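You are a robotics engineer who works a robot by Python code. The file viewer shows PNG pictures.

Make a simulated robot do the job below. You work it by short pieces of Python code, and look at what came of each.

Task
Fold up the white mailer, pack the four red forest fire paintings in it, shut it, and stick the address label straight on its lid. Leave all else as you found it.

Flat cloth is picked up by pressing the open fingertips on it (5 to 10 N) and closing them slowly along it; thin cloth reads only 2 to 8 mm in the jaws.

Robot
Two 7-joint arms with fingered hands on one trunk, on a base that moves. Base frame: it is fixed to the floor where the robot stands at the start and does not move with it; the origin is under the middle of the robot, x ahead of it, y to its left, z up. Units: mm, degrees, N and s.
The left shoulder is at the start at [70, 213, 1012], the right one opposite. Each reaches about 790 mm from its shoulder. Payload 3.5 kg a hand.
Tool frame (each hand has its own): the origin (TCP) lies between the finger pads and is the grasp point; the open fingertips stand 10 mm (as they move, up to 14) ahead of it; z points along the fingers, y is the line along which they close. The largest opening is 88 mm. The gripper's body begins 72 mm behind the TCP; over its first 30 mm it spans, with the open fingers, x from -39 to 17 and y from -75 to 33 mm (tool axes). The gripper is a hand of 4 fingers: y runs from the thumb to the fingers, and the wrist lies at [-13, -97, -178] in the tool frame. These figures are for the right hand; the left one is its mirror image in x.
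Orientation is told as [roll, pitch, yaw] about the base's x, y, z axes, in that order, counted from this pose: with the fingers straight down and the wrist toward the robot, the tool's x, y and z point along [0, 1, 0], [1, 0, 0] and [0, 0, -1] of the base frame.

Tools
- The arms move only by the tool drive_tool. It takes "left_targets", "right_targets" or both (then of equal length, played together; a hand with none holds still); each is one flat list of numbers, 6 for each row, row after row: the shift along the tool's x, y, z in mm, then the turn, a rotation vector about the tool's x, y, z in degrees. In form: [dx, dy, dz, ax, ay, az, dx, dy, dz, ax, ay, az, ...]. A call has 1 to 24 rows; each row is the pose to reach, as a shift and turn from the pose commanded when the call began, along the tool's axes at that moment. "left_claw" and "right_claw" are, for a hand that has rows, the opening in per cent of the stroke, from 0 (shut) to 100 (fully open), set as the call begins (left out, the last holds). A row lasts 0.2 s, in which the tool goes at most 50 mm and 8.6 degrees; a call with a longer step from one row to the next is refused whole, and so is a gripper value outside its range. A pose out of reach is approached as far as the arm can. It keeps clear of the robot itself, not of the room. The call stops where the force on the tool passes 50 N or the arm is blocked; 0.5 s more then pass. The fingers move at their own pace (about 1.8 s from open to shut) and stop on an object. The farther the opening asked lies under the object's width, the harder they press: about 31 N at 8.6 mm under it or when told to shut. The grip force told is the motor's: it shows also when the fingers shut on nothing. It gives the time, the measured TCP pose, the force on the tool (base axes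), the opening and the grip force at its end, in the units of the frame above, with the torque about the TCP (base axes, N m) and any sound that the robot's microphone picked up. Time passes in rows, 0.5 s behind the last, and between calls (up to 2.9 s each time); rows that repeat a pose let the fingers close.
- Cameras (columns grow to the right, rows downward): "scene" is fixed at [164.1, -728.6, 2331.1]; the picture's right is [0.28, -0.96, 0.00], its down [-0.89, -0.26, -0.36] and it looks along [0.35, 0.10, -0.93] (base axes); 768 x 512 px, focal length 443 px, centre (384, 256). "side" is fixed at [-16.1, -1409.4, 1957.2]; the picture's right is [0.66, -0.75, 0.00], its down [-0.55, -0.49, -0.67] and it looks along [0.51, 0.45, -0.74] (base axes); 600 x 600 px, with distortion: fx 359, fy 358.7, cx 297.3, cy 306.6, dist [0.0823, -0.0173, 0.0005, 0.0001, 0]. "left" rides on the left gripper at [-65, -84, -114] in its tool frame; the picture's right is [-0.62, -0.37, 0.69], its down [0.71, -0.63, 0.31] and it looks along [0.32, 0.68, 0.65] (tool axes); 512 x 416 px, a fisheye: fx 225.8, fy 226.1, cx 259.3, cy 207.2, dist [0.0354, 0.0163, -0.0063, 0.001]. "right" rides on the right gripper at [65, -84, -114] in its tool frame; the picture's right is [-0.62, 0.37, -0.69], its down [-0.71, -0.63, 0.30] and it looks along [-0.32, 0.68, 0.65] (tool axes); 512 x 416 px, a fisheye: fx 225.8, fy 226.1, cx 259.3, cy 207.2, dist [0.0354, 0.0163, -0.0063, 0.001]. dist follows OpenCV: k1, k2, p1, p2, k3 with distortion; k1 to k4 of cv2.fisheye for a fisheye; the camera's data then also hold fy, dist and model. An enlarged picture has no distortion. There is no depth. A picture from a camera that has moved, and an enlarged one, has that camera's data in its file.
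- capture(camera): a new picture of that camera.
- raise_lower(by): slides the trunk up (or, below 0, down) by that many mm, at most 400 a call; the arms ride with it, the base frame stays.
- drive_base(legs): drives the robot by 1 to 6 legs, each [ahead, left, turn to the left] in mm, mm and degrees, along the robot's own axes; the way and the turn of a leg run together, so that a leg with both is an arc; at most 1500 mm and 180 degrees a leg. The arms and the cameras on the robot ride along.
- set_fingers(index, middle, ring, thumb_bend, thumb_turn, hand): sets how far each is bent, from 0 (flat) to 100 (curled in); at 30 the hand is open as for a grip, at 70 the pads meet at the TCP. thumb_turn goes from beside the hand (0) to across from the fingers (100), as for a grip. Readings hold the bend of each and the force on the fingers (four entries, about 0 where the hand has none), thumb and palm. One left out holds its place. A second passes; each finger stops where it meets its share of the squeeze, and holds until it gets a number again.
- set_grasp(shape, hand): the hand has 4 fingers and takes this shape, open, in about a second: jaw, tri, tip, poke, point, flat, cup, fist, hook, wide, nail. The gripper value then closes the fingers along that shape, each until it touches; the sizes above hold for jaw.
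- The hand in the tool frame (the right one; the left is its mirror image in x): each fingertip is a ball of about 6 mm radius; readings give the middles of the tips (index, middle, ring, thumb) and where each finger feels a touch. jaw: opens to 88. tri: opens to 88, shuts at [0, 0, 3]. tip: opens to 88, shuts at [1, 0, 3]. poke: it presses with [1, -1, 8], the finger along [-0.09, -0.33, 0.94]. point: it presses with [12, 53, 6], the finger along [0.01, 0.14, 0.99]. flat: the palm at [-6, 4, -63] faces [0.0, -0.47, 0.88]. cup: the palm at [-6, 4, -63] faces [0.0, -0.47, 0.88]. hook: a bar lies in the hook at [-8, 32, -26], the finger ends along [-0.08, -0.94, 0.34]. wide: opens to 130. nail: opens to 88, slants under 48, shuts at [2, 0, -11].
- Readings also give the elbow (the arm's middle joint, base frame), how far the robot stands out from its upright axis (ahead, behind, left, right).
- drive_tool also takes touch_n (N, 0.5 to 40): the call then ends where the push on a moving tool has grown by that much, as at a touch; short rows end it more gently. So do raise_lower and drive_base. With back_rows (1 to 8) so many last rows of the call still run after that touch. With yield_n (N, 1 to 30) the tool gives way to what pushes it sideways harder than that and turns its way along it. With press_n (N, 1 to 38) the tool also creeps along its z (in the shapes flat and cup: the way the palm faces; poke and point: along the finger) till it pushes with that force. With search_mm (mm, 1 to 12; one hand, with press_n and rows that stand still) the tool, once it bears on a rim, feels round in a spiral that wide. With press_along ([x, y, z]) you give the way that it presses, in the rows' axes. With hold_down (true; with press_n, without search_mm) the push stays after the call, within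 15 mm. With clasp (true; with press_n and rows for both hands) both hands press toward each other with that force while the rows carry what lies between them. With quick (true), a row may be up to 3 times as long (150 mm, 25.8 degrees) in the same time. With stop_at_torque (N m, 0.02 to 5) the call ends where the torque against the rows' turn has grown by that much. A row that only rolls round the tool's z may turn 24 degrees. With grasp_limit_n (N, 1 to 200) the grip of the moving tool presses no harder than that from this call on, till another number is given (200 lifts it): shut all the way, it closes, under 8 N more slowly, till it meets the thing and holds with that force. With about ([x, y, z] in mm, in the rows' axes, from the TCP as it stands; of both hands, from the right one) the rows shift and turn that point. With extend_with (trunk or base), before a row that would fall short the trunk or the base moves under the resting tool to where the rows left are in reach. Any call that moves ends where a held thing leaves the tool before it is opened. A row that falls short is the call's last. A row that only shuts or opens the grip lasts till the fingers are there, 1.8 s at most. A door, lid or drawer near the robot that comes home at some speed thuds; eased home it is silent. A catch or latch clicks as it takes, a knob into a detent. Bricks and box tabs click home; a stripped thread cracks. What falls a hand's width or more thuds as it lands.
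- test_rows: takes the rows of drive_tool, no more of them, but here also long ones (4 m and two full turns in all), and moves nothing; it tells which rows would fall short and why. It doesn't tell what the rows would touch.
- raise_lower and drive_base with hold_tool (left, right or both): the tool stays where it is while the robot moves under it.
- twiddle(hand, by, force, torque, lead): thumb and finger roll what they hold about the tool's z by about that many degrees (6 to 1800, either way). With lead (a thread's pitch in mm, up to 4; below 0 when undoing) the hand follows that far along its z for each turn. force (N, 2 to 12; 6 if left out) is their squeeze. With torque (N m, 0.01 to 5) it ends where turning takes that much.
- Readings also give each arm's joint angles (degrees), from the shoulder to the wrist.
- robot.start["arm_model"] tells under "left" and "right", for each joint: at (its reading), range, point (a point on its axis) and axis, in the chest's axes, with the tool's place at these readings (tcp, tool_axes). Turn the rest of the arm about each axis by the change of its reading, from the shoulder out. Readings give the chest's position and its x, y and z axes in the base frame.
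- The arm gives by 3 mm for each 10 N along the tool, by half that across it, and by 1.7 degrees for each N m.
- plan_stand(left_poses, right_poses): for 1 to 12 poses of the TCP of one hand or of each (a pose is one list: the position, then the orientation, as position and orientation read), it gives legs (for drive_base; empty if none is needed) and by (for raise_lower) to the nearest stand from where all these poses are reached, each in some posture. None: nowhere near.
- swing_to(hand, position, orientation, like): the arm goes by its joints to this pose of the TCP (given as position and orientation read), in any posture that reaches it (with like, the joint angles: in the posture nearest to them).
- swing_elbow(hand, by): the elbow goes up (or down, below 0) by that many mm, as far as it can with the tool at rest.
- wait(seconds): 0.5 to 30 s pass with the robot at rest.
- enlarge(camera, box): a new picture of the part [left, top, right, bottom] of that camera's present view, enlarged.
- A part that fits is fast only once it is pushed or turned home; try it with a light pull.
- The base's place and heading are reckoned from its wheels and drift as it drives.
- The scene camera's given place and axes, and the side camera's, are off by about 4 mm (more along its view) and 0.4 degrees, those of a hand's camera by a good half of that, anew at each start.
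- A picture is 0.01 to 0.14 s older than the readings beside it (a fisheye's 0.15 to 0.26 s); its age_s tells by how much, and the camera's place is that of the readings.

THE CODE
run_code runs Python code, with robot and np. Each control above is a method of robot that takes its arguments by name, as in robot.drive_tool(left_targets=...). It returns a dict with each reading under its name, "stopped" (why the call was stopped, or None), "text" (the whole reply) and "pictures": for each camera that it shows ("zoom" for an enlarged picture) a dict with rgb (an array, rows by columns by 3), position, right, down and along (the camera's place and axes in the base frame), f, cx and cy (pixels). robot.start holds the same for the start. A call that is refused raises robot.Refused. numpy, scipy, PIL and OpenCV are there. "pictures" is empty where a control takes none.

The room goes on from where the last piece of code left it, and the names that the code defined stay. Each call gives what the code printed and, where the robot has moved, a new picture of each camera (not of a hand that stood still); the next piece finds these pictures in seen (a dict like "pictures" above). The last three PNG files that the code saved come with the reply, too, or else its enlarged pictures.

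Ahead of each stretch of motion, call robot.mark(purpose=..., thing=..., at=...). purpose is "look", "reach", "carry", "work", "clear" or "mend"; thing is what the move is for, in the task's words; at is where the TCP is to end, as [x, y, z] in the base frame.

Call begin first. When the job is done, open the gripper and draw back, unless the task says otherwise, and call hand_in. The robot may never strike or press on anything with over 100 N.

Request:
begin()

```text
The code runs in /workdir/runs/start0.
clock: 0.0
left_position: [557.1, 74.1, 1099.4]
left_orientation: [0.1, 0.0, 0.0]
left_contact_force: [-1.1, 0.0, 0.8]
left_torque: [0.02, -0.04, 0.01]
left_width: 87.6
left_gripper_force: 0.1
left_shape: jaw
left_bend: [30.0, 30.0, 30.0, 30.0, 97.0]
left_finger forces: [0.1, 0.0, 0.0, 0.0, 0.0, 0.0]
left_fingertips: [[-4.9, 49.7, 1.8], [9.6, 49.8, 3.4], [23.0, 50.4, 0.0], [0.3, -49.7, 0.8]]
left_joint angles: [163.0, -4.3, 23.4, 79.5, 23.6, -45.6, 0.2]
left_elbow: [181.9, 179.0, 1286.6]
right_position: [272.4, -620.1, 1005.5]
right_orientation: [0.1, 0.1, 0.0]
right_contact_force: [-0.3, 0.1, -0.3]
right_torque: [0.01, 0.0, -0.03]
right_width: 87.7
right_gripper_force: 0.0
right_shape: jaw
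right_bend: [30.0, 30.0, 30.0, 30.0, 97.0]
right_finger forces: [0.0, 0.0, 0.0, 0.1, 0.1, 0.0]
right_fingertips: [[5.0, 48.6, 2.4], [-9.4, 50.3, 3.7], [-23.4, 50.7, 1.0], [-0.1, -49.7, 1.2]]
right_joint angles: [169.7, 31.2, -89.7, 77.3, -73.4, -40.0, -24.5]
right_elbow: [112.5, -389.1, 1246.7]
trunk travel left (down, up): [-575.0, 265.0]
robot x, y, heading: [1.4, -2.3, 0.0]
stands out: [621.0, 265.0, 268.0, 679.0]
chest position: [1.7, -1.4, 1010.6]
chest axes: [[1.0, 0.0, -0.002], [0.0, 1.0, 0.0019], [0.002, -0.0019, 1.0]]
at 0 s; pictures: scene, right, left, side
```

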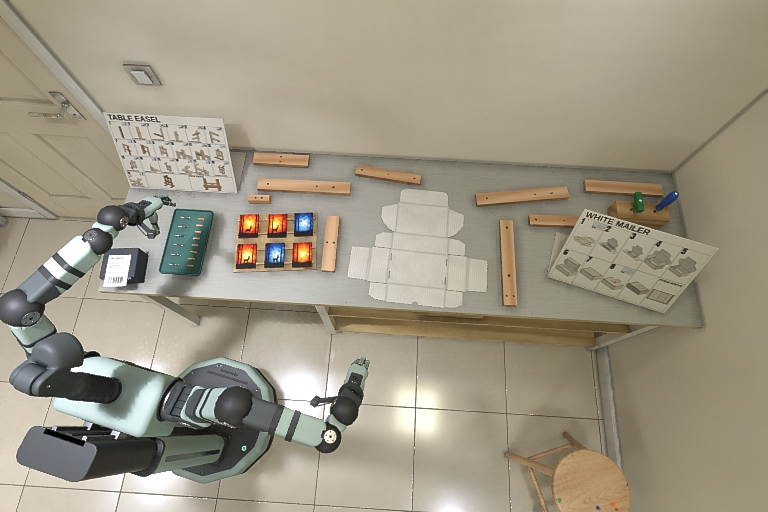

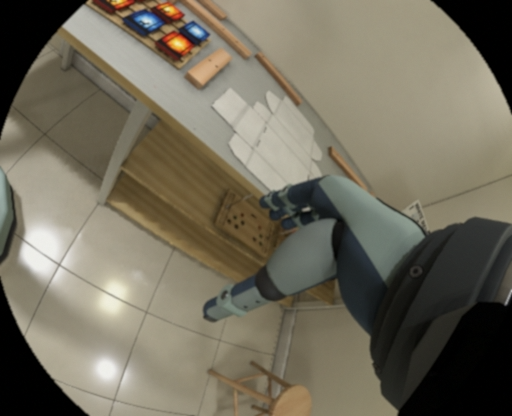

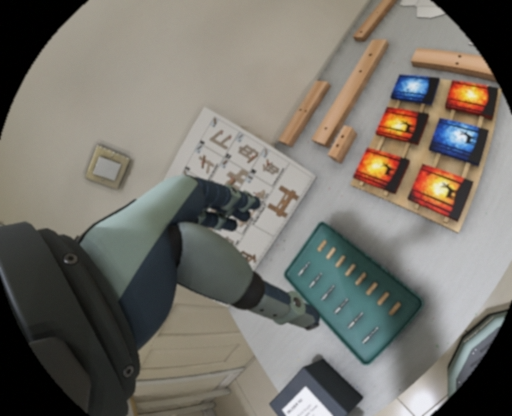

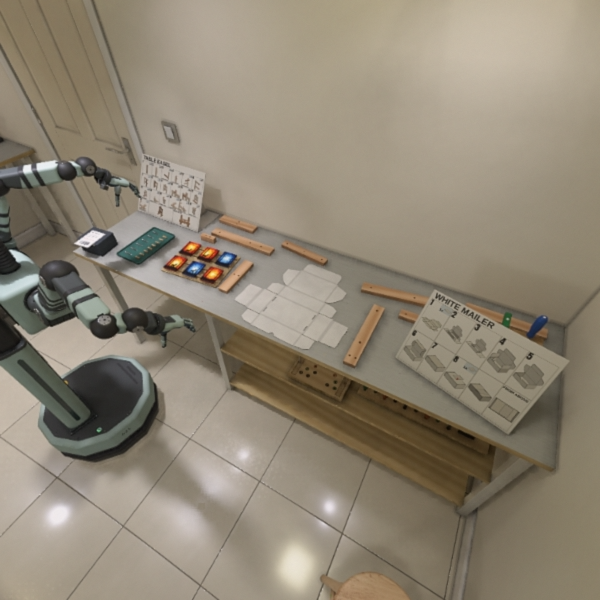

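```python
from PIL import Image
import os
print(robot.start.keys())
def sv(p,name):
    Image.fromarray(p['rgb'].astype(np.uint8)).save(name)
r=robot.enlarge(camera='scene',box=[540,195,730,322]); sv(r['pictures']['zoom'],'a.png')
print({k:v for k,v in r['pictures']['zoom'].items() if k!='rgb'}, r['pictures']['zoom']['rgb'].shape)
r=robot.enlarge(camera='side',box=[390,280,575,440]); sv(r['pictures']['zoom'],'b.png')
r=robot.enlarge(camera='scene',box=[335,180,500,315]); sv(r['pictures']['zoom'],'c.png')
print(robot.start['arm_model'])
```

```text
dict_keys(['stopped', 'text', 'clock', 'left_position', 'left_orientation', 'left_contact_force', 'left_torque', 'left_width', 'left_gripper_force', 'left_shape', 'left_bend', 'left_finger forces', 'left_fingertips', 'left_joint angles', 'left_elbow', 'right_position', 'right_orientation', 'right_contact_force', 'right_torque', 'right_width', 'right_gripper_force', 'right_shape', 'right_bend', 'right_finger forces', 'right_fingertips', 'right_joint angles', 'right_elbow', 'trunk travel left (down, up)', 'robot x, y, heading', 'stands out', 'chest position', 'chest axes', 'pictures', 'arm_model'])
{'position': array([ 164.1, -728.6, 2331.1]), 'right': array([ 0.2816, -0.9595,  0.    ]), 'down': array([-0.8947, -0.2626, -0.3613]), 'along': array([ 0.3467,  0.1018, -0.9324]), 'f': 1786.1, 'cx': -627.9, 'cy': 245.9, 'age_s': 0.111} (512, 768, 3)
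{'left': {'at': [162.98, -4.33, 23.42, 79.49, 23.63, -45.56, 0.24], 'range': [[-66.0, 170.0], [-23.0, 147.0], [-147.0, 147.0], [2.0, 144.0], [-84.0, 84.0], [-115.0, 115.0], [-172.0, 172.0]], 'point': [[68.0, 147.3, 0.0], [68.0, 214.8, -0.1], [93.7, 208.3, 84.4], [178.7, 181.5, 272.9], [383.5, 92.1, 275.9], [455.2, 91.8, 266.8], [488.4, 91.7, 222.9]], 'axis': [[0.0, -1.0, 0.0019], [-0.9568, 0.0005, 0.2908], [-0.29, 0.0738, -0.9542], [0.4004, 0.9149, -0.051], [0.1267, -0.0002, 0.9919], [-0.0032, -1.0, 0.0002], [-0.6041, 0.0021, 0.7969]], 'slides': [False, False, False, False, False, False, False], 'tcp': [552.6, 78.8, 89.3], 'tool_axes': [[-0.0001, 1.0, -0.0027], [1.0, 0.0001, 0.0029], [0.0029, -0.0027, -1.0]]}, 'right': {'at': [169.69, 31.19, -89.7, 77.27, -73.39, -40.02, -24.49], 'range': [[-66.0, 170.0], [-23.0, 147.0], [-147.0, 147.0], [2.0, 144.0], [-84.0, 84.0], [-115.0, 115.0], [-172.0, 172.0]], 'point': [[68.0, -143.5, 0.6], [68.0, -211.0, 0.7], [81.4, -256.7, 75.3], [110.2, -388.1, 234.7], [103.7, -607.5, 192.9], [170.9, -626.9, 174.4], [204.1, -627.0, 130.5]], 'axis': [[0.0, -1.0, 0.0019], [0.9842, -0.0003, -0.177], [0.1515, -0.5163, 0.8429], [0.9847, 0.0041, -0.1744], [-0.1668, 0.3148, -0.9344], [-0.3304, -0.9107, -0.2479], [0.6041, -0.0022, -0.7969]], 'slides': [False, False, False, False, False, False, False], 'tcp': [268.3, -614.8, -3.2], 'tool_axes': [[0.0001, 1.0, -0.0028], [1.0, -0.0001, 0.0029], [0.0029, -0.0028, -1.0]]}}
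at 0 s; pictures: a.png, b.png, c.png
```

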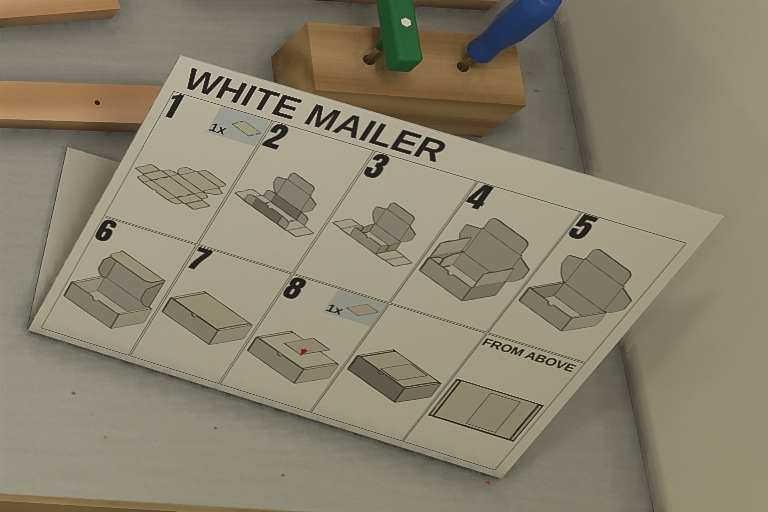

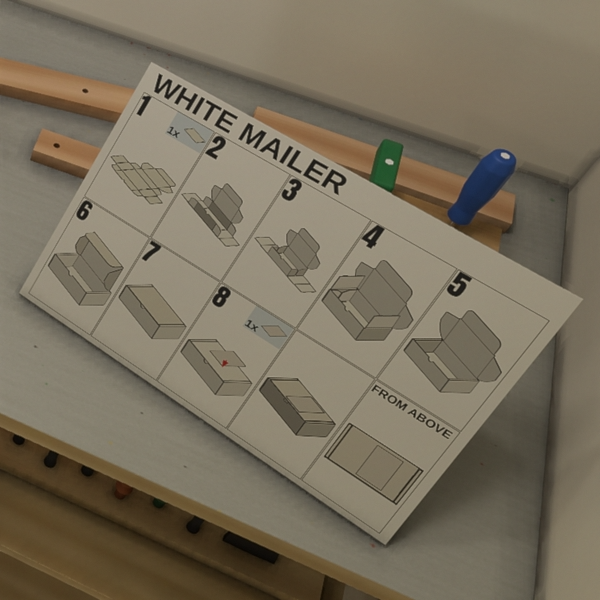

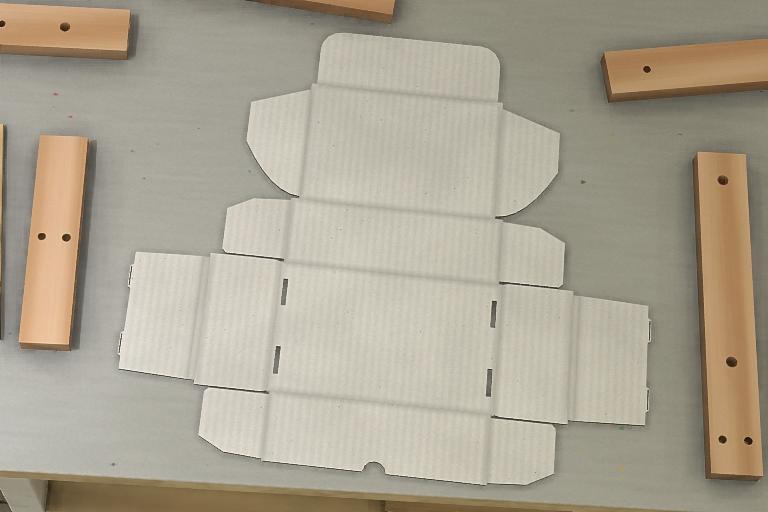

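```python
def zoom(cam,box,name=None):
    r=robot.enlarge(camera=cam,box=box); p=r['pictures']['zoom']
    if name: sv(p,name)
    return p
zoom('scene',[570,215,650,275],'a.png')
zoom('scene',[630,232,710,292],'b.png')
zoom('scene',[548,245,648,312],'c.png')
```

```text
at 0 s; pictures: a.png, b.png, c.png
```

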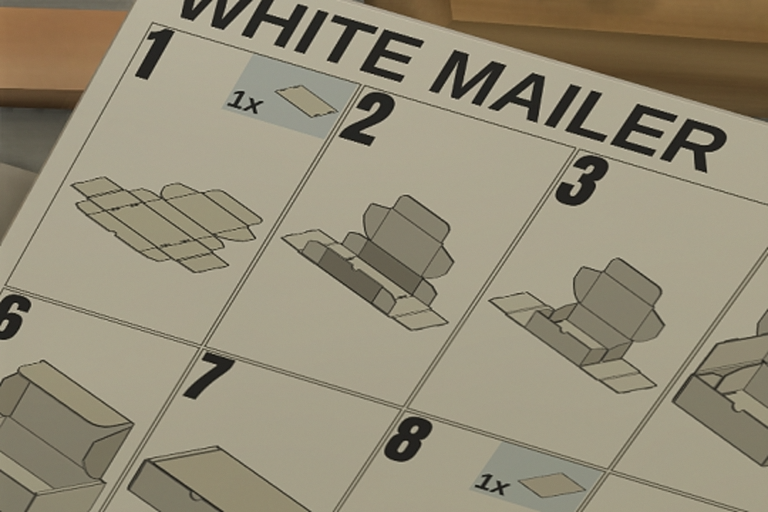

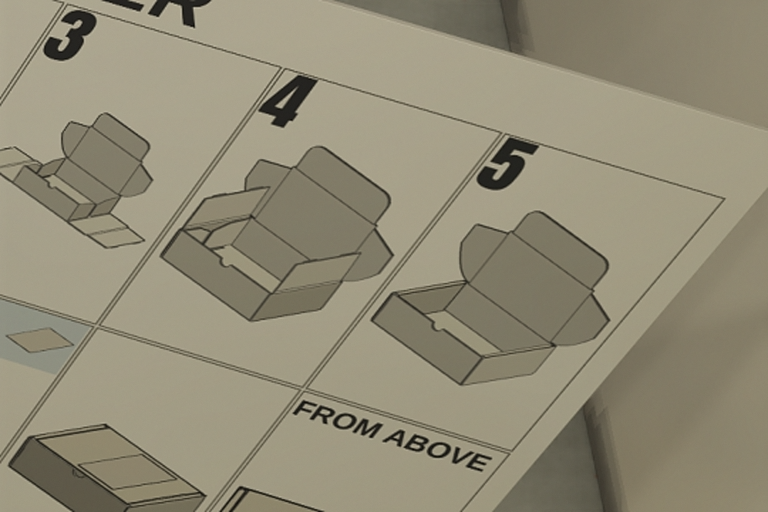

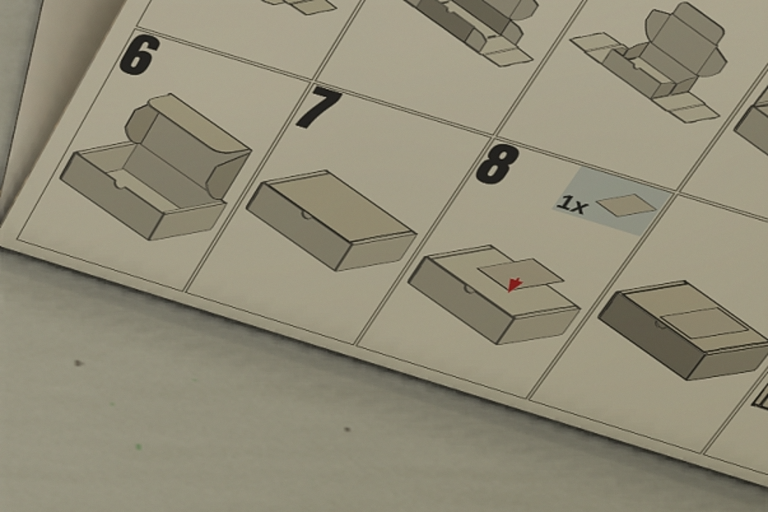

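```python
zoom('scene',[225,200,345,280],'a.png')
zoom('scene',[85,230,175,295],'b.png')
zoom('side',[65,210,135,270],'c.png')
```

```text
at 0 s; pictures: a.png, b.png, c.png
```

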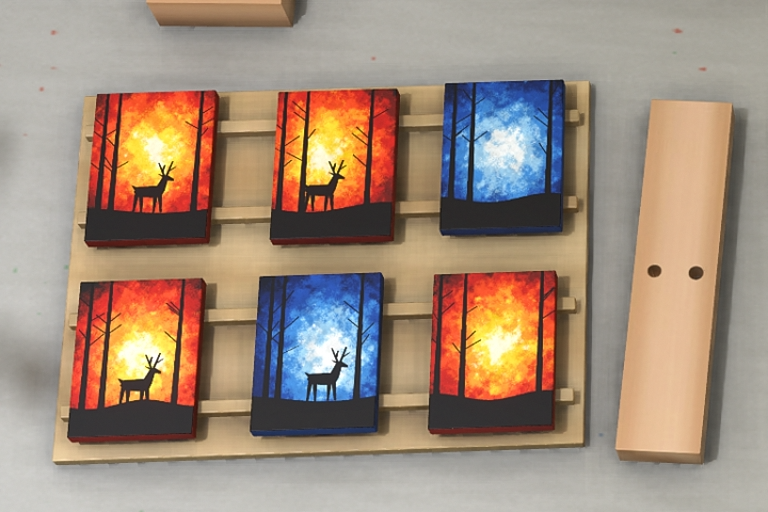

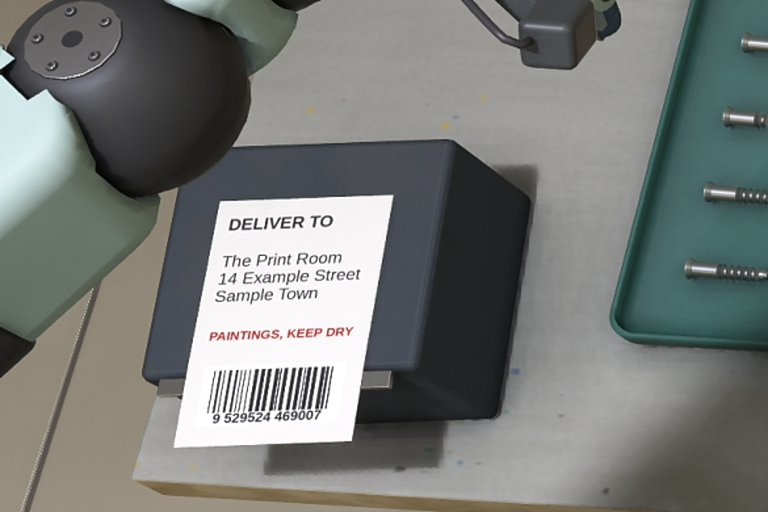

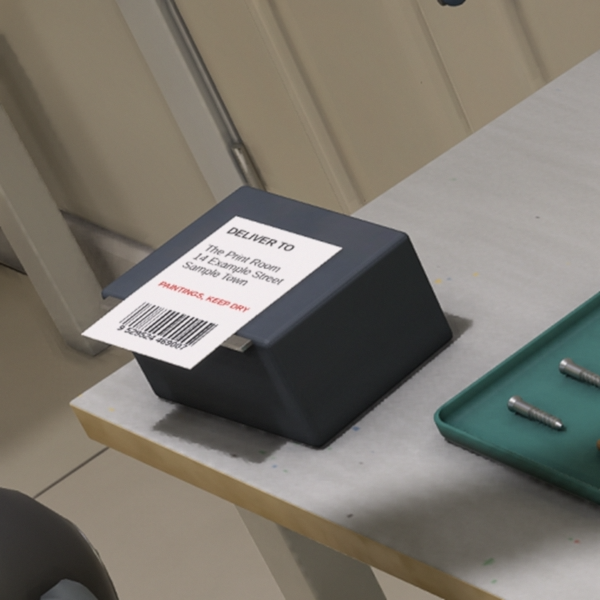

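```python
Z={}
Z['sl']=zoom('scene',[340,228,430,310],'a.png')
Z['sr']=zoom('scene',[410,232,500,314],'b.png')
Z['side']=zoom('side',[230,250,355,360],'c.png')
for k in Z: print(k,{a:b for a,b in Z[k].items() if a!='rgb'},Z[k]['rgb'].shape)
for k,p in robot.start['pictures'].items(): print(k,{a:b for a,b in p.items() if a!='rgb'})
```

```text
sl {'position': array([ 164.1, -728.6, 2331.1]), 'right': array([ 0.2816, -0.9595,  0.    ]), 'down': array([-0.8947, -0.2626, -0.3613]), 'along': array([ 0.3467,  0.1018, -0.9324]), 'f': 2766.4, 'cx': 377.8, 'cy': 174.8, 'age_s': 0.111} (512, 768, 3)
sr {'position': array([ 164.1, -728.6, 2331.1]), 'right': array([ 0.2816, -0.9595,  0.    ]), 'down': array([-0.8947, -0.2626, -0.3613]), 'along': array([ 0.3467,  0.1018, -0.9324]), 'f': 2766.4, 'cx': -59.3, 'cy': 149.9, 'age_s': 0.111} (512, 768, 3)
side {'position': array([  -16.1, -1409.4,  1957.2]), 'right': array([ 0.6612, -0.7502,  0.    ]), 'down': array([-0.5538, -0.4881, -0.6745]), 'along': array([ 0.5061,  0.446 , -0.7382]), 'f': 1727.4, 'cx': 322.9, 'cy': 307.6, 'age_s': 0.098} (600, 600, 3)
scene {'position': array([ 164.1, -728.6, 2331.1]), 'right': array([ 0.2816, -0.9595,  0.    ]), 'down': array([-0.8947, -0.2626, -0.3613]), 'along': array([ 0.3467,  0.1018, -0.9324]), 'f': 443.0, 'cx': 384.0, 'cy': 256.0, 'age_s': 0.111}
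right {'position': array([ 189.3, -552.5, 1119.5]), 'right': array([ 0.3676, -0.6206,  0.6927]), 'down': array([-0.6304, -0.7138, -0.3051]), 'along': array([ 0.6837, -0.3245, -0.6536]), 'f': 225.8, 'cx': 259.3, 'cy': 207.2, 'fy': 226.1, 'dist': array([ 0.0354,  0.0163, -0.0063,  0.001 ]), 'model': 'fisheye', 'age_s': 0.226}
left {'position': array([ 472.9,   10.3, 1211.8]), 'right': array([-0.3686, -0.6212, -0.6916]), 'down': array([-0.631 ,  0.7135, -0.3046]), 'along': array([ 0.6826,  0.3241, -0.655 ]), 'f': 225.8, 'cx': 259.3, 'cy': 207.2, 'fy': 226.1, 'dist': array([ 0.0354,  0.0163, -0.0063,  0.001 ]), 'model': 'fisheye', 'age_s': 0.164}
side {'position': array([  -16.1, -1409.4,  1957.2]), 'right': array([ 0.6612, -0.7502,  0.    ]), 'down': array([-0.5538, -0.4881, -0.6745]), 'along': array([ 0.5061,  0.446 , -0.7382]), 'f': 359.0, 'cx': 297.3, 'cy': 306.6, 'fy': 358.7, 'dist': array([ 0.0823, -0.0173,  0.0005,  0.0001,  0.    ]), 'model': 'radial', 'age_s': 0.098}
at 0 s; pictures: a.png, b.png, c.png
```

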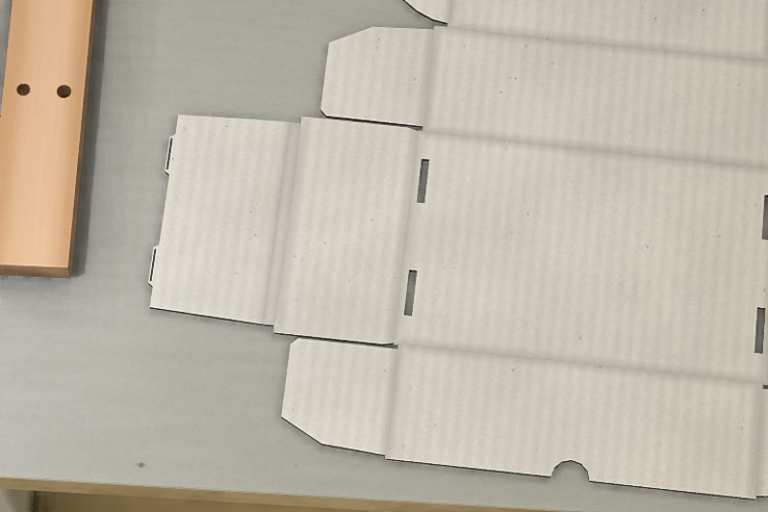

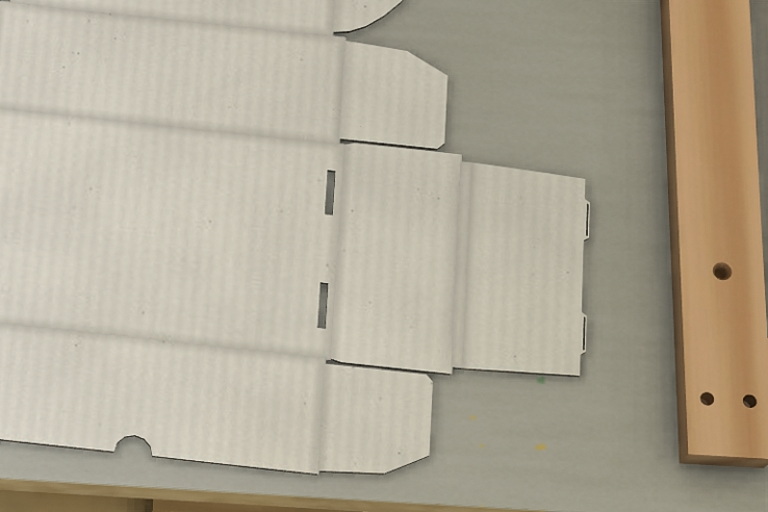

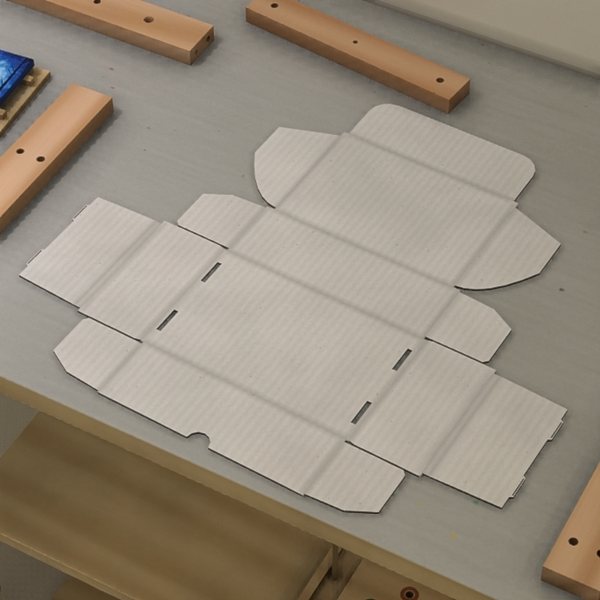

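```python
import cv2
np.set_printoptions(precision=1,suppress=True,linewidth=160)
def ray(p,u,v):
    m=p.get('model')
    if m=='fisheye':
        K=np.array([[p['f'],0,p['cx']],[0,p['fy'],p['cy']],[0,0,1.]])
        x,y=cv2.fisheye.undistortPoints(np.array([[[u,v]]],float),K,np.array(p['dist'],float))[0,0]
    elif m=='radial':
        K=np.array([[p['f'],0,p['cx']],[0,p['fy'],p['cy']],[0,0,1.]])
        x,y=cv2.undistortPoints(np.array([[[u,v]]],float),K,np.array(p['dist'],float))[0,0]
    else:
        x=(u-p['cx'])/p['f'];y=(v-p['cy'])/p['f']
    d=x*np.array(p['right'])+y*np.array(p['down'])+np.array(p['along'])
    return np.array(p['position'],float),d/np.linalg.norm(d)
def onz(p,u,v,z):
    o,d=ray(p,u,v); return o+d*(z-o[2])/d[2]
def tri(*obs):
    A=np.zeros((3,3));b=np.zeros(3);rs=[]
    for p,u,v in obs:
        o,d=ray(p,u,v);M=np.eye(3)-np.outer(d,d);A+=M;b+=M@o;rs.append((o,M))
    X=np.linalg.solve(A,b)
    return X,[round(float(np.linalg.norm(M@(X-o))),1) for o,M in rs]
def proj(p,X):
    X=np.atleast_2d(np.array(X,float))-np.array(p['position'])
    c=np.stack([X@np.array(p['right']),X@np.array(p['down']),X@np.array(p['along'])],1)
    m=p.get('model')
    if m=='fisheye':
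        r=np.hypot(c[:,0],c[:,1]);th=np.arctan2(r,c[:,2]);k=p['dist']
        td=th*(1+k[0]*th**2+k[1]*th**4+k[2]*th**6+k[3]*th**8)
        return np.stack([p['f']*td*c[:,0]/r+p['cx'],p['fy']*td*c[:,1]/r+p['cy']],1)
    if m=='radial':
        K=np.array([[p['f'],0,p['cx']],[0,p['fy'],p['cy']],[0,0,1.]])
        return cv2.projectPoints(c,np.zeros(3),np.zeros(3),K,np.array(p['dist'],float))[0][:,0]
    return np.stack([p['f']*c[:,0]/c[:,2]+p['cx'],p['f']*c[:,1]/c[:,2]+p['cy']],1)
pairs=[(('sl',423.5,181),(211.5,271.5)),(('sl',411,293),(167,320)),(('sr',330,192),(402,360)),(('sr',322.5,305),(361,412.5)),
(('sl',178,115),(98,197)),(('sl',150,307),(20,276)),(('sr',585,179),(568,409)),(('sr',580,376),(502,507)),(('sl',386,458),(98,389)),(('sr',318,473),(304,494))]
for (k,u,v),(a,b) in pairs: print(tri((Z[k],u,v),(Z['side'],a,b)))
```

```text
(array([ 749.6, -588.9,  781.3]), [5.4, 5.4])
(array([ 678.7, -601.2,  781.7]), [5.0, 5.0])
(array([ 785.3, -792.3,  779.6]), [4.8, 4.8])
(array([ 714.5, -804.4,  780.5]), [4.7, 4.7])
(array([ 750. , -433.8,  779.1]), [5.7, 5.7])
(array([ 628.7, -455.2,  777.6]), [5.6, 5.6])
(array([ 836.7, -937.4,  780.2]), [5.3, 5.3])
(array([ 714.3, -958.7,  781.8]), [5.0, 5.0])
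(array([ 577.7, -615.7,  785.4]), [5.7, 5.7])
(array([ 615.3, -825.8,  781.2]), [5.2, 5.2])
at 0 s; pictures: none, as the robot has not moved
```

```python
def rect(p,o,ax,ay,xr,yr,z,s=2.0):
    # picture: up=+ax, left=+ay
    xs=np.arange(xr[1],xr[0],-1/s);ys=np.arange(yr[1],yr[0],-1/s)
    Xg,Yg=np.meshgrid(xs,ys,indexing='ij')
    P=np.array([o[0],o[1],z])+Xg[...,None]*np.array(ax)+Yg[...,None]*np.array(ay)
    uv=proj(p,P.reshape(-1,3)).reshape(len(xs),len(ys),2).astype(np.float32)
    return cv2.remap(p['rgb'].astype(np.uint8),uv[...,0],uv[...,1],cv2.INTER_CUBIC)
def grid(im,xr,yr,s,step=20):
    im=im.copy()
    for x in range(int(np.ceil(xr[0]/step))*step,int(xr[1]),step):
        r=int((xr[1]-x)*s); cv2.line(im,(0,r),(12,r),(255,0,0),1); cv2.putText(im,str(x),(14,r+4),0,0.35,(255,0,0),1)
    for y in range(int(np.ceil(yr[0]/step))*step,int(yr[1]),step):
        c=int((yr[1]-y)*s); cv2.line(im,(c,0),(c,12),(255,0,0),1); cv2.putText(im,str(y),(c-12,24),0,0.35,(255,0,0),1)
    return im
S=[onz(Z[k],u,v,781) for (k,u,v),_ in pairs[:4]]
print(np.array(S))
c=np.mean(S,0); dy=(S[0]+S[1]-S[2]-S[3])/2; dx=(S[0]-S[1]+S[2]-S[3])/2
print(c,dy,dx,np.degrees(np.arctan2(dy[1],dy[0]))-90,np.degrees(np.arctan2(dx[1],dx[0])))
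th=np.radians(np.degrees(np.arctan2(dy[1],dy[0]))-90)
ax=np.array([np.cos(th),np.sin(th),0]);ay=np.array([-np.sin(th),np.cos(th),0])
Z['all']=zoom('scene',[335,180,500,315])
xr=(-200,380);yr=(-360,360)
Image.fromarray(grid(rect(Z['all'],c,ax,ay,xr,yr,781,2),xr,yr,2)).save('a.png')
sc=robot.start['pictures']['scene']
xr=(300,1400);yr=(-1600,500)
Image.fromarray(grid(rect(sc,(0,0),[1,0,0],[0,1,0],xr,yr,780,.7),xr,yr,.7,100)).save('b.png')
```

```text
[[ 744.4 -586.8  781. ]
 [ 674.1 -599.3  781. ]
 [ 780.1 -790.1  781. ]
 [ 709.8 -802.4  781. ]]
[ 727.1 -694.7  781. ] [-35.7 203.2   0. ] [70.3 12.4  0. ] 9.97244074488242 9.989790475550157
at 0 s; pictures: a.png, b.png
```

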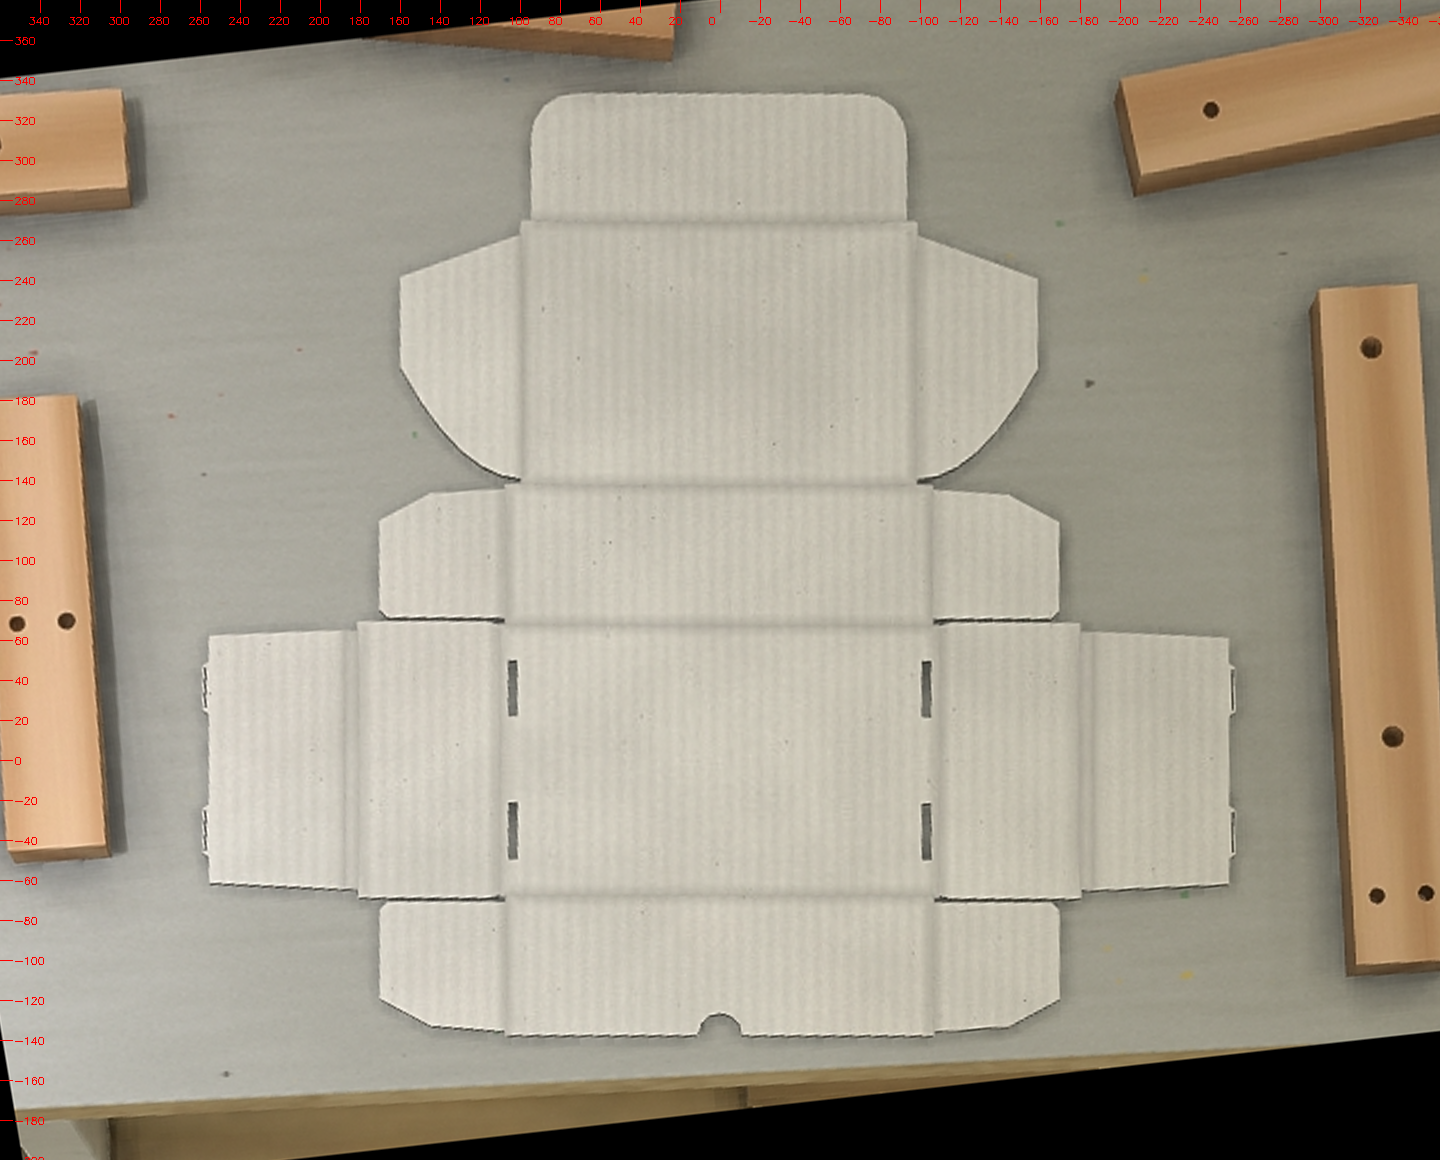

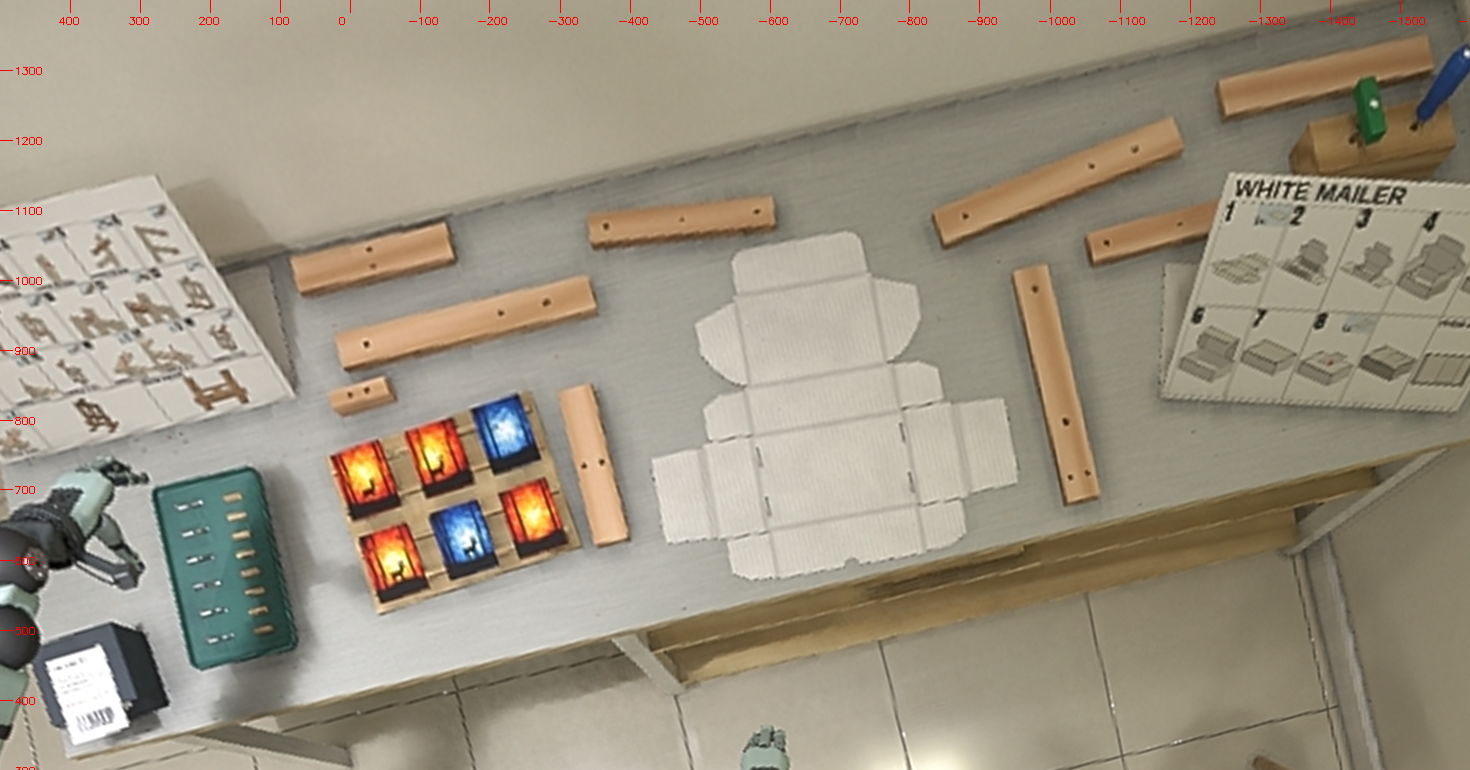

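```python
Z['a']=zoom('side',[300,315,352,360],'a.png')
Z['b']=zoom('side',[230,285,280,340],'b.png')
Z['c']=zoom('side',[275,260,352,320],'c.png')
```

```text
at 0 s; pictures: a.png, b.png, c.png
```

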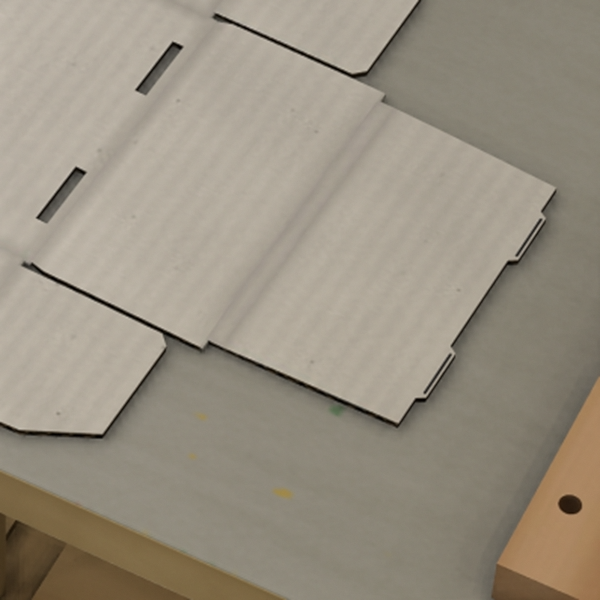

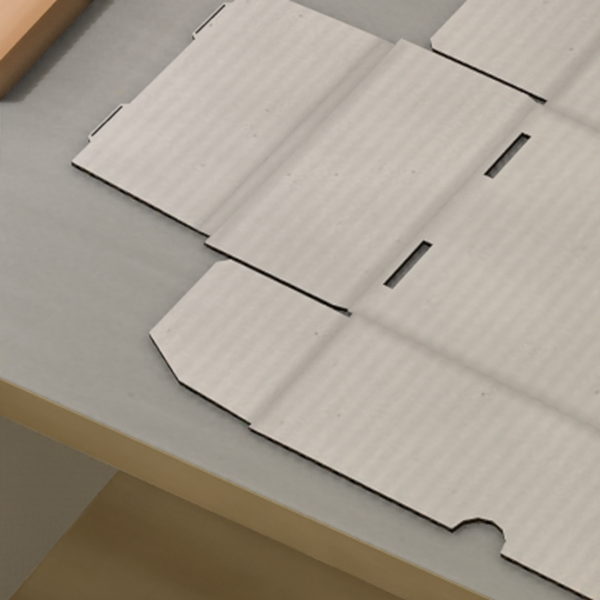

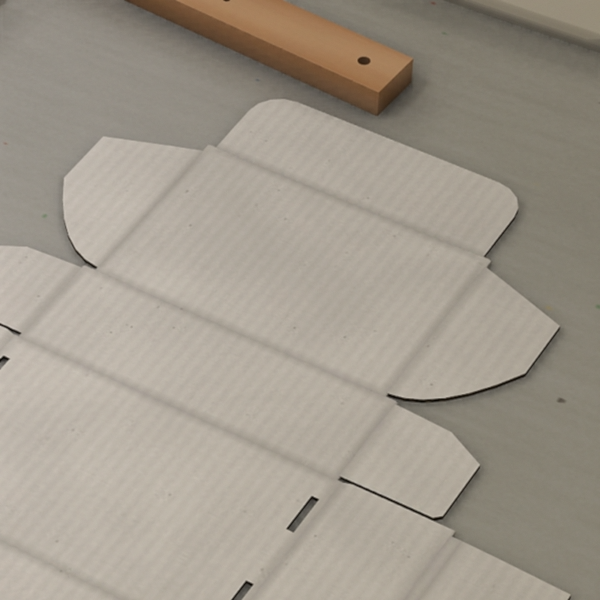

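```python
zoom('side',[465,375,530,430],'a.png')
Z['hs']=zoom('side',[85,285,205,355],'b.png')
Z['hc']=zoom('scene',[290,350,400,460],'c.png')
```

```text
at 0 s; pictures: a.png, b.png, c.png
```

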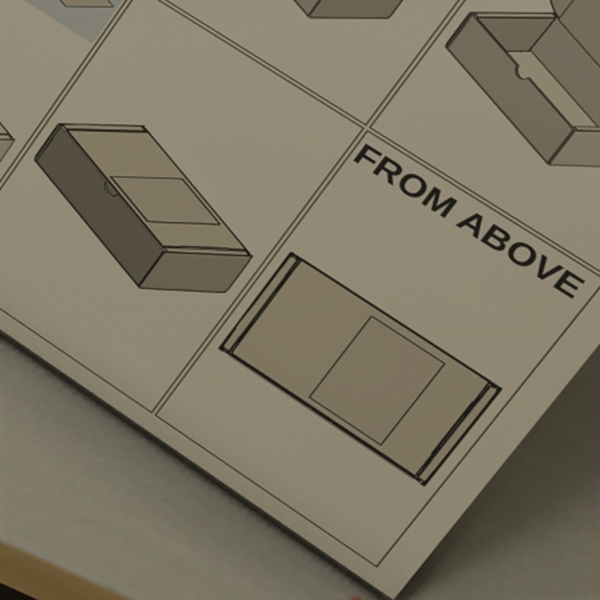

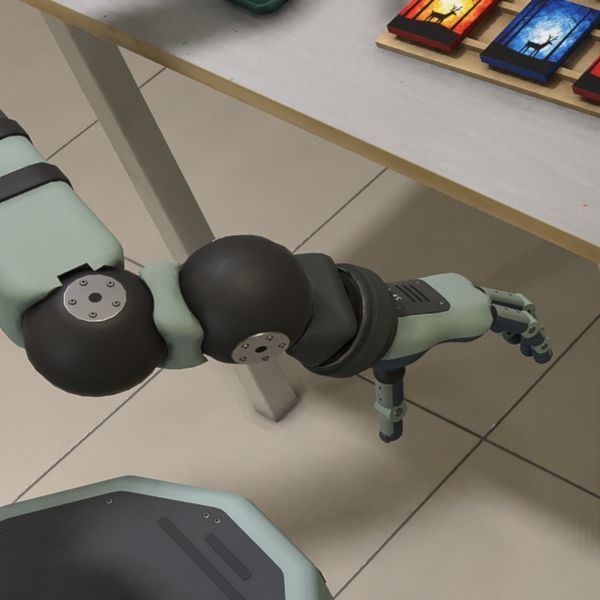

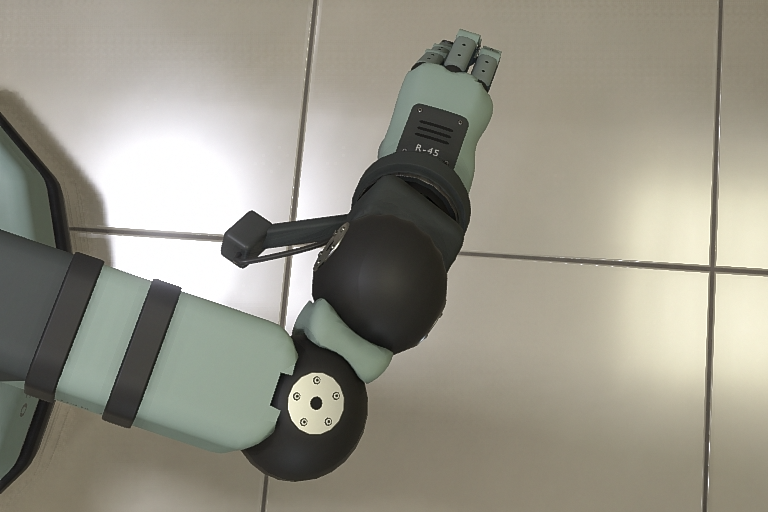

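```python
Z['hl']=zoom('side',[70,145,150,210],'a.png')
Z['hlc']=zoom('scene',[90,180,180,250],'b.png')
Z['ps']=zoom('side',[158,232,246,296],'c.png')
Z['pc']=zoom('scene',[225,200,345,280])
Z['lc']=zoom('scene',[85,230,175,295])
Z['ls']=zoom('side',[65,210,135,270])
```

```text
at 0 s; pictures: a.png, b.png, c.png
```

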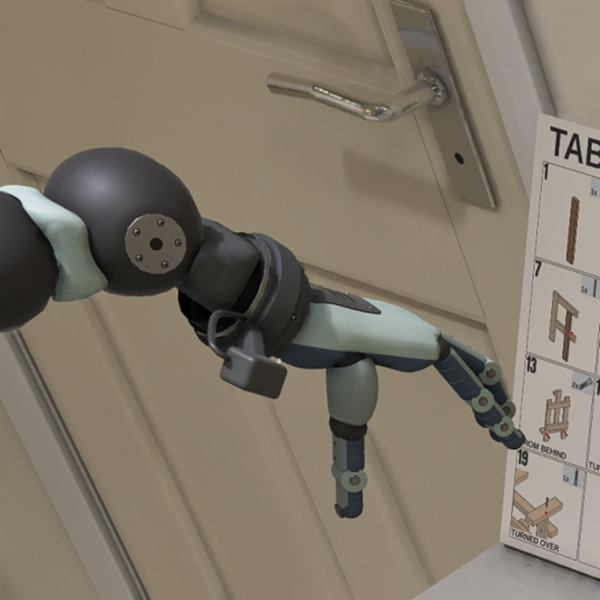

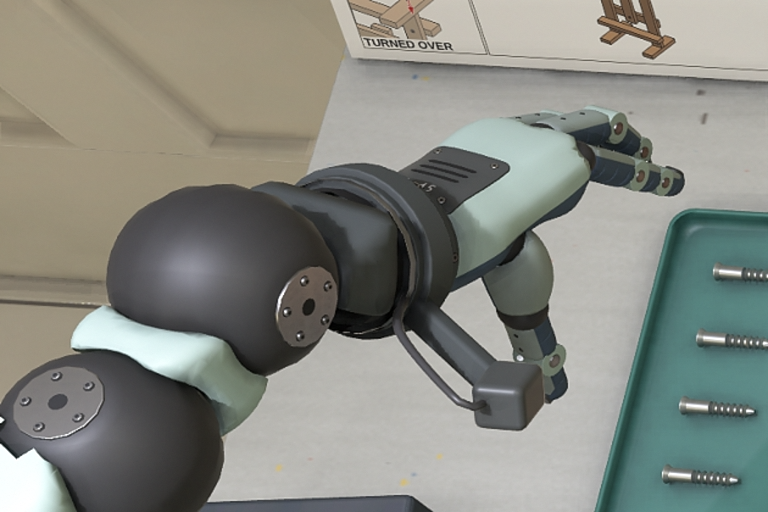

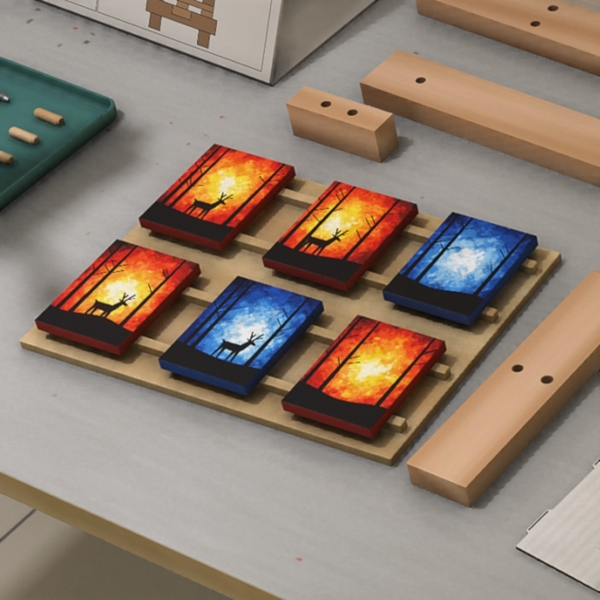

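```python
from scipy.spatial.transform import Rotation as Rot
R0=np.array([[0,1,0],[1,0,0],[0,0,-1.]]).T
def Rof(o): return Rot.from_euler('xyz',o,degrees=True).as_matrix()@R0
def oriof(R): return Rot.from_matrix(R@R0.T).as_euler('xyz',degrees=True)
pc={'A':[(96,93),(216,91),(207,241),(85,240)],'B':[(277,89),(398,89),(394,236),(271,238)],'C':[(80,281),(205,278),(192,433),(67,437)],'D':[(434,272),(556,271),(555,425),(429,429)]}
ps={'A':[(214,144),(295,166),(224,239),(139,216)],'B':[(334,181),(417,204),(353,278),(262,254)],'C':[(116,239),(200,263),(120,343),(35,319)],'D':[(358,316),(445,341),(372,425),(282,400)]}
for k in pc:
    T=[tri((Z['pc'],*a),(Z['ps'],*b)) for a,b in zip(pc[k],ps[k])]
    P=np.array([t[0] for t in T]); print(k,P.tolist().__len__(),P.mean(0),[round(np.linalg.norm(P[i]-P[(i+1)%4]),1) for i in range(4)],P[:,2],T[0][1])
lc=[(220,201),(393,195),(352,441),(174,447)];ls=[(234,217),(342,248),(190,370),(81,333)]
P=np.array([tri((Z['lc'],*a),(Z['ls'],*b))[0] for a,b in zip(lc,ls)]);print(P,[round(np.linalg.norm(P[i]-P[(i+1)%4]),1) for i in range(4)])
st=robot.start
def overlay(p,pts,name,col=(255,0,0)):
    im=p['rgb'].astype(np.uint8).copy()
    for u,v in proj(p,pts): cv2.circle(im,(int(round(u)),int(round(v))),2,col,-1)
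    if name: Image.fromarray(im).save(name)
    return im
def handpts(r,h):
    R=Rof(r[h+'_orientation']);t=np.array(r[h+'_position'])
    m=1 if h=='right' else -1
    L=list(r[h+'_fingertips'])+[[65*m,-84,-114],[-13*m,-97,-178]]
    return t+np.array(L)@R.T
overlay(Z['hl'],handpts(st,'left'),'a.png');overlay(Z['hlc'],handpts(st,'left'),'b.png');overlay(Z['hs'],handpts(st,'right'),'c.png')
```

```text
A 4 [713.1 -34.4 800.6] [np.float64(73.4), np.float64(99.9), np.float64(74.2), np.float64(99.0)] [796.6 799.1 805.1 801.8] [6.2, 6.2]
B 4 [ 744.9 -139.   802. ] [np.float64(74.5), np.float64(97.0), np.float64(73.6), np.float64(101.9)] [796.3 800.6 805.7 805.2] [5.3, 5.3]
C 4 [596.5 -73.8 802.1] [np.float64(74.1), np.float64(96.7), np.float64(72.8), np.float64(97.4)] [799.3 802.2 805.2 801.7] [5.9, 5.9]
D 4 [ 658.6 -270.6  802.9] [np.float64(72.8), np.float64(98.3), np.float64(73.3), np.float64(99.4)] [797.8 801.9 808.8 803.2] [5.1, 5.1]
[[446.  378.1 849.1]
 [471.  303.1 850.1]
 [360.2 264.6 849.8]
 [335.7 337.4 851.6]] [np.float64(79.0), np.float64(117.2), np.float64(76.9), np.float64(117.6)]
at 0 s; pictures: a.png, b.png, c.png
```

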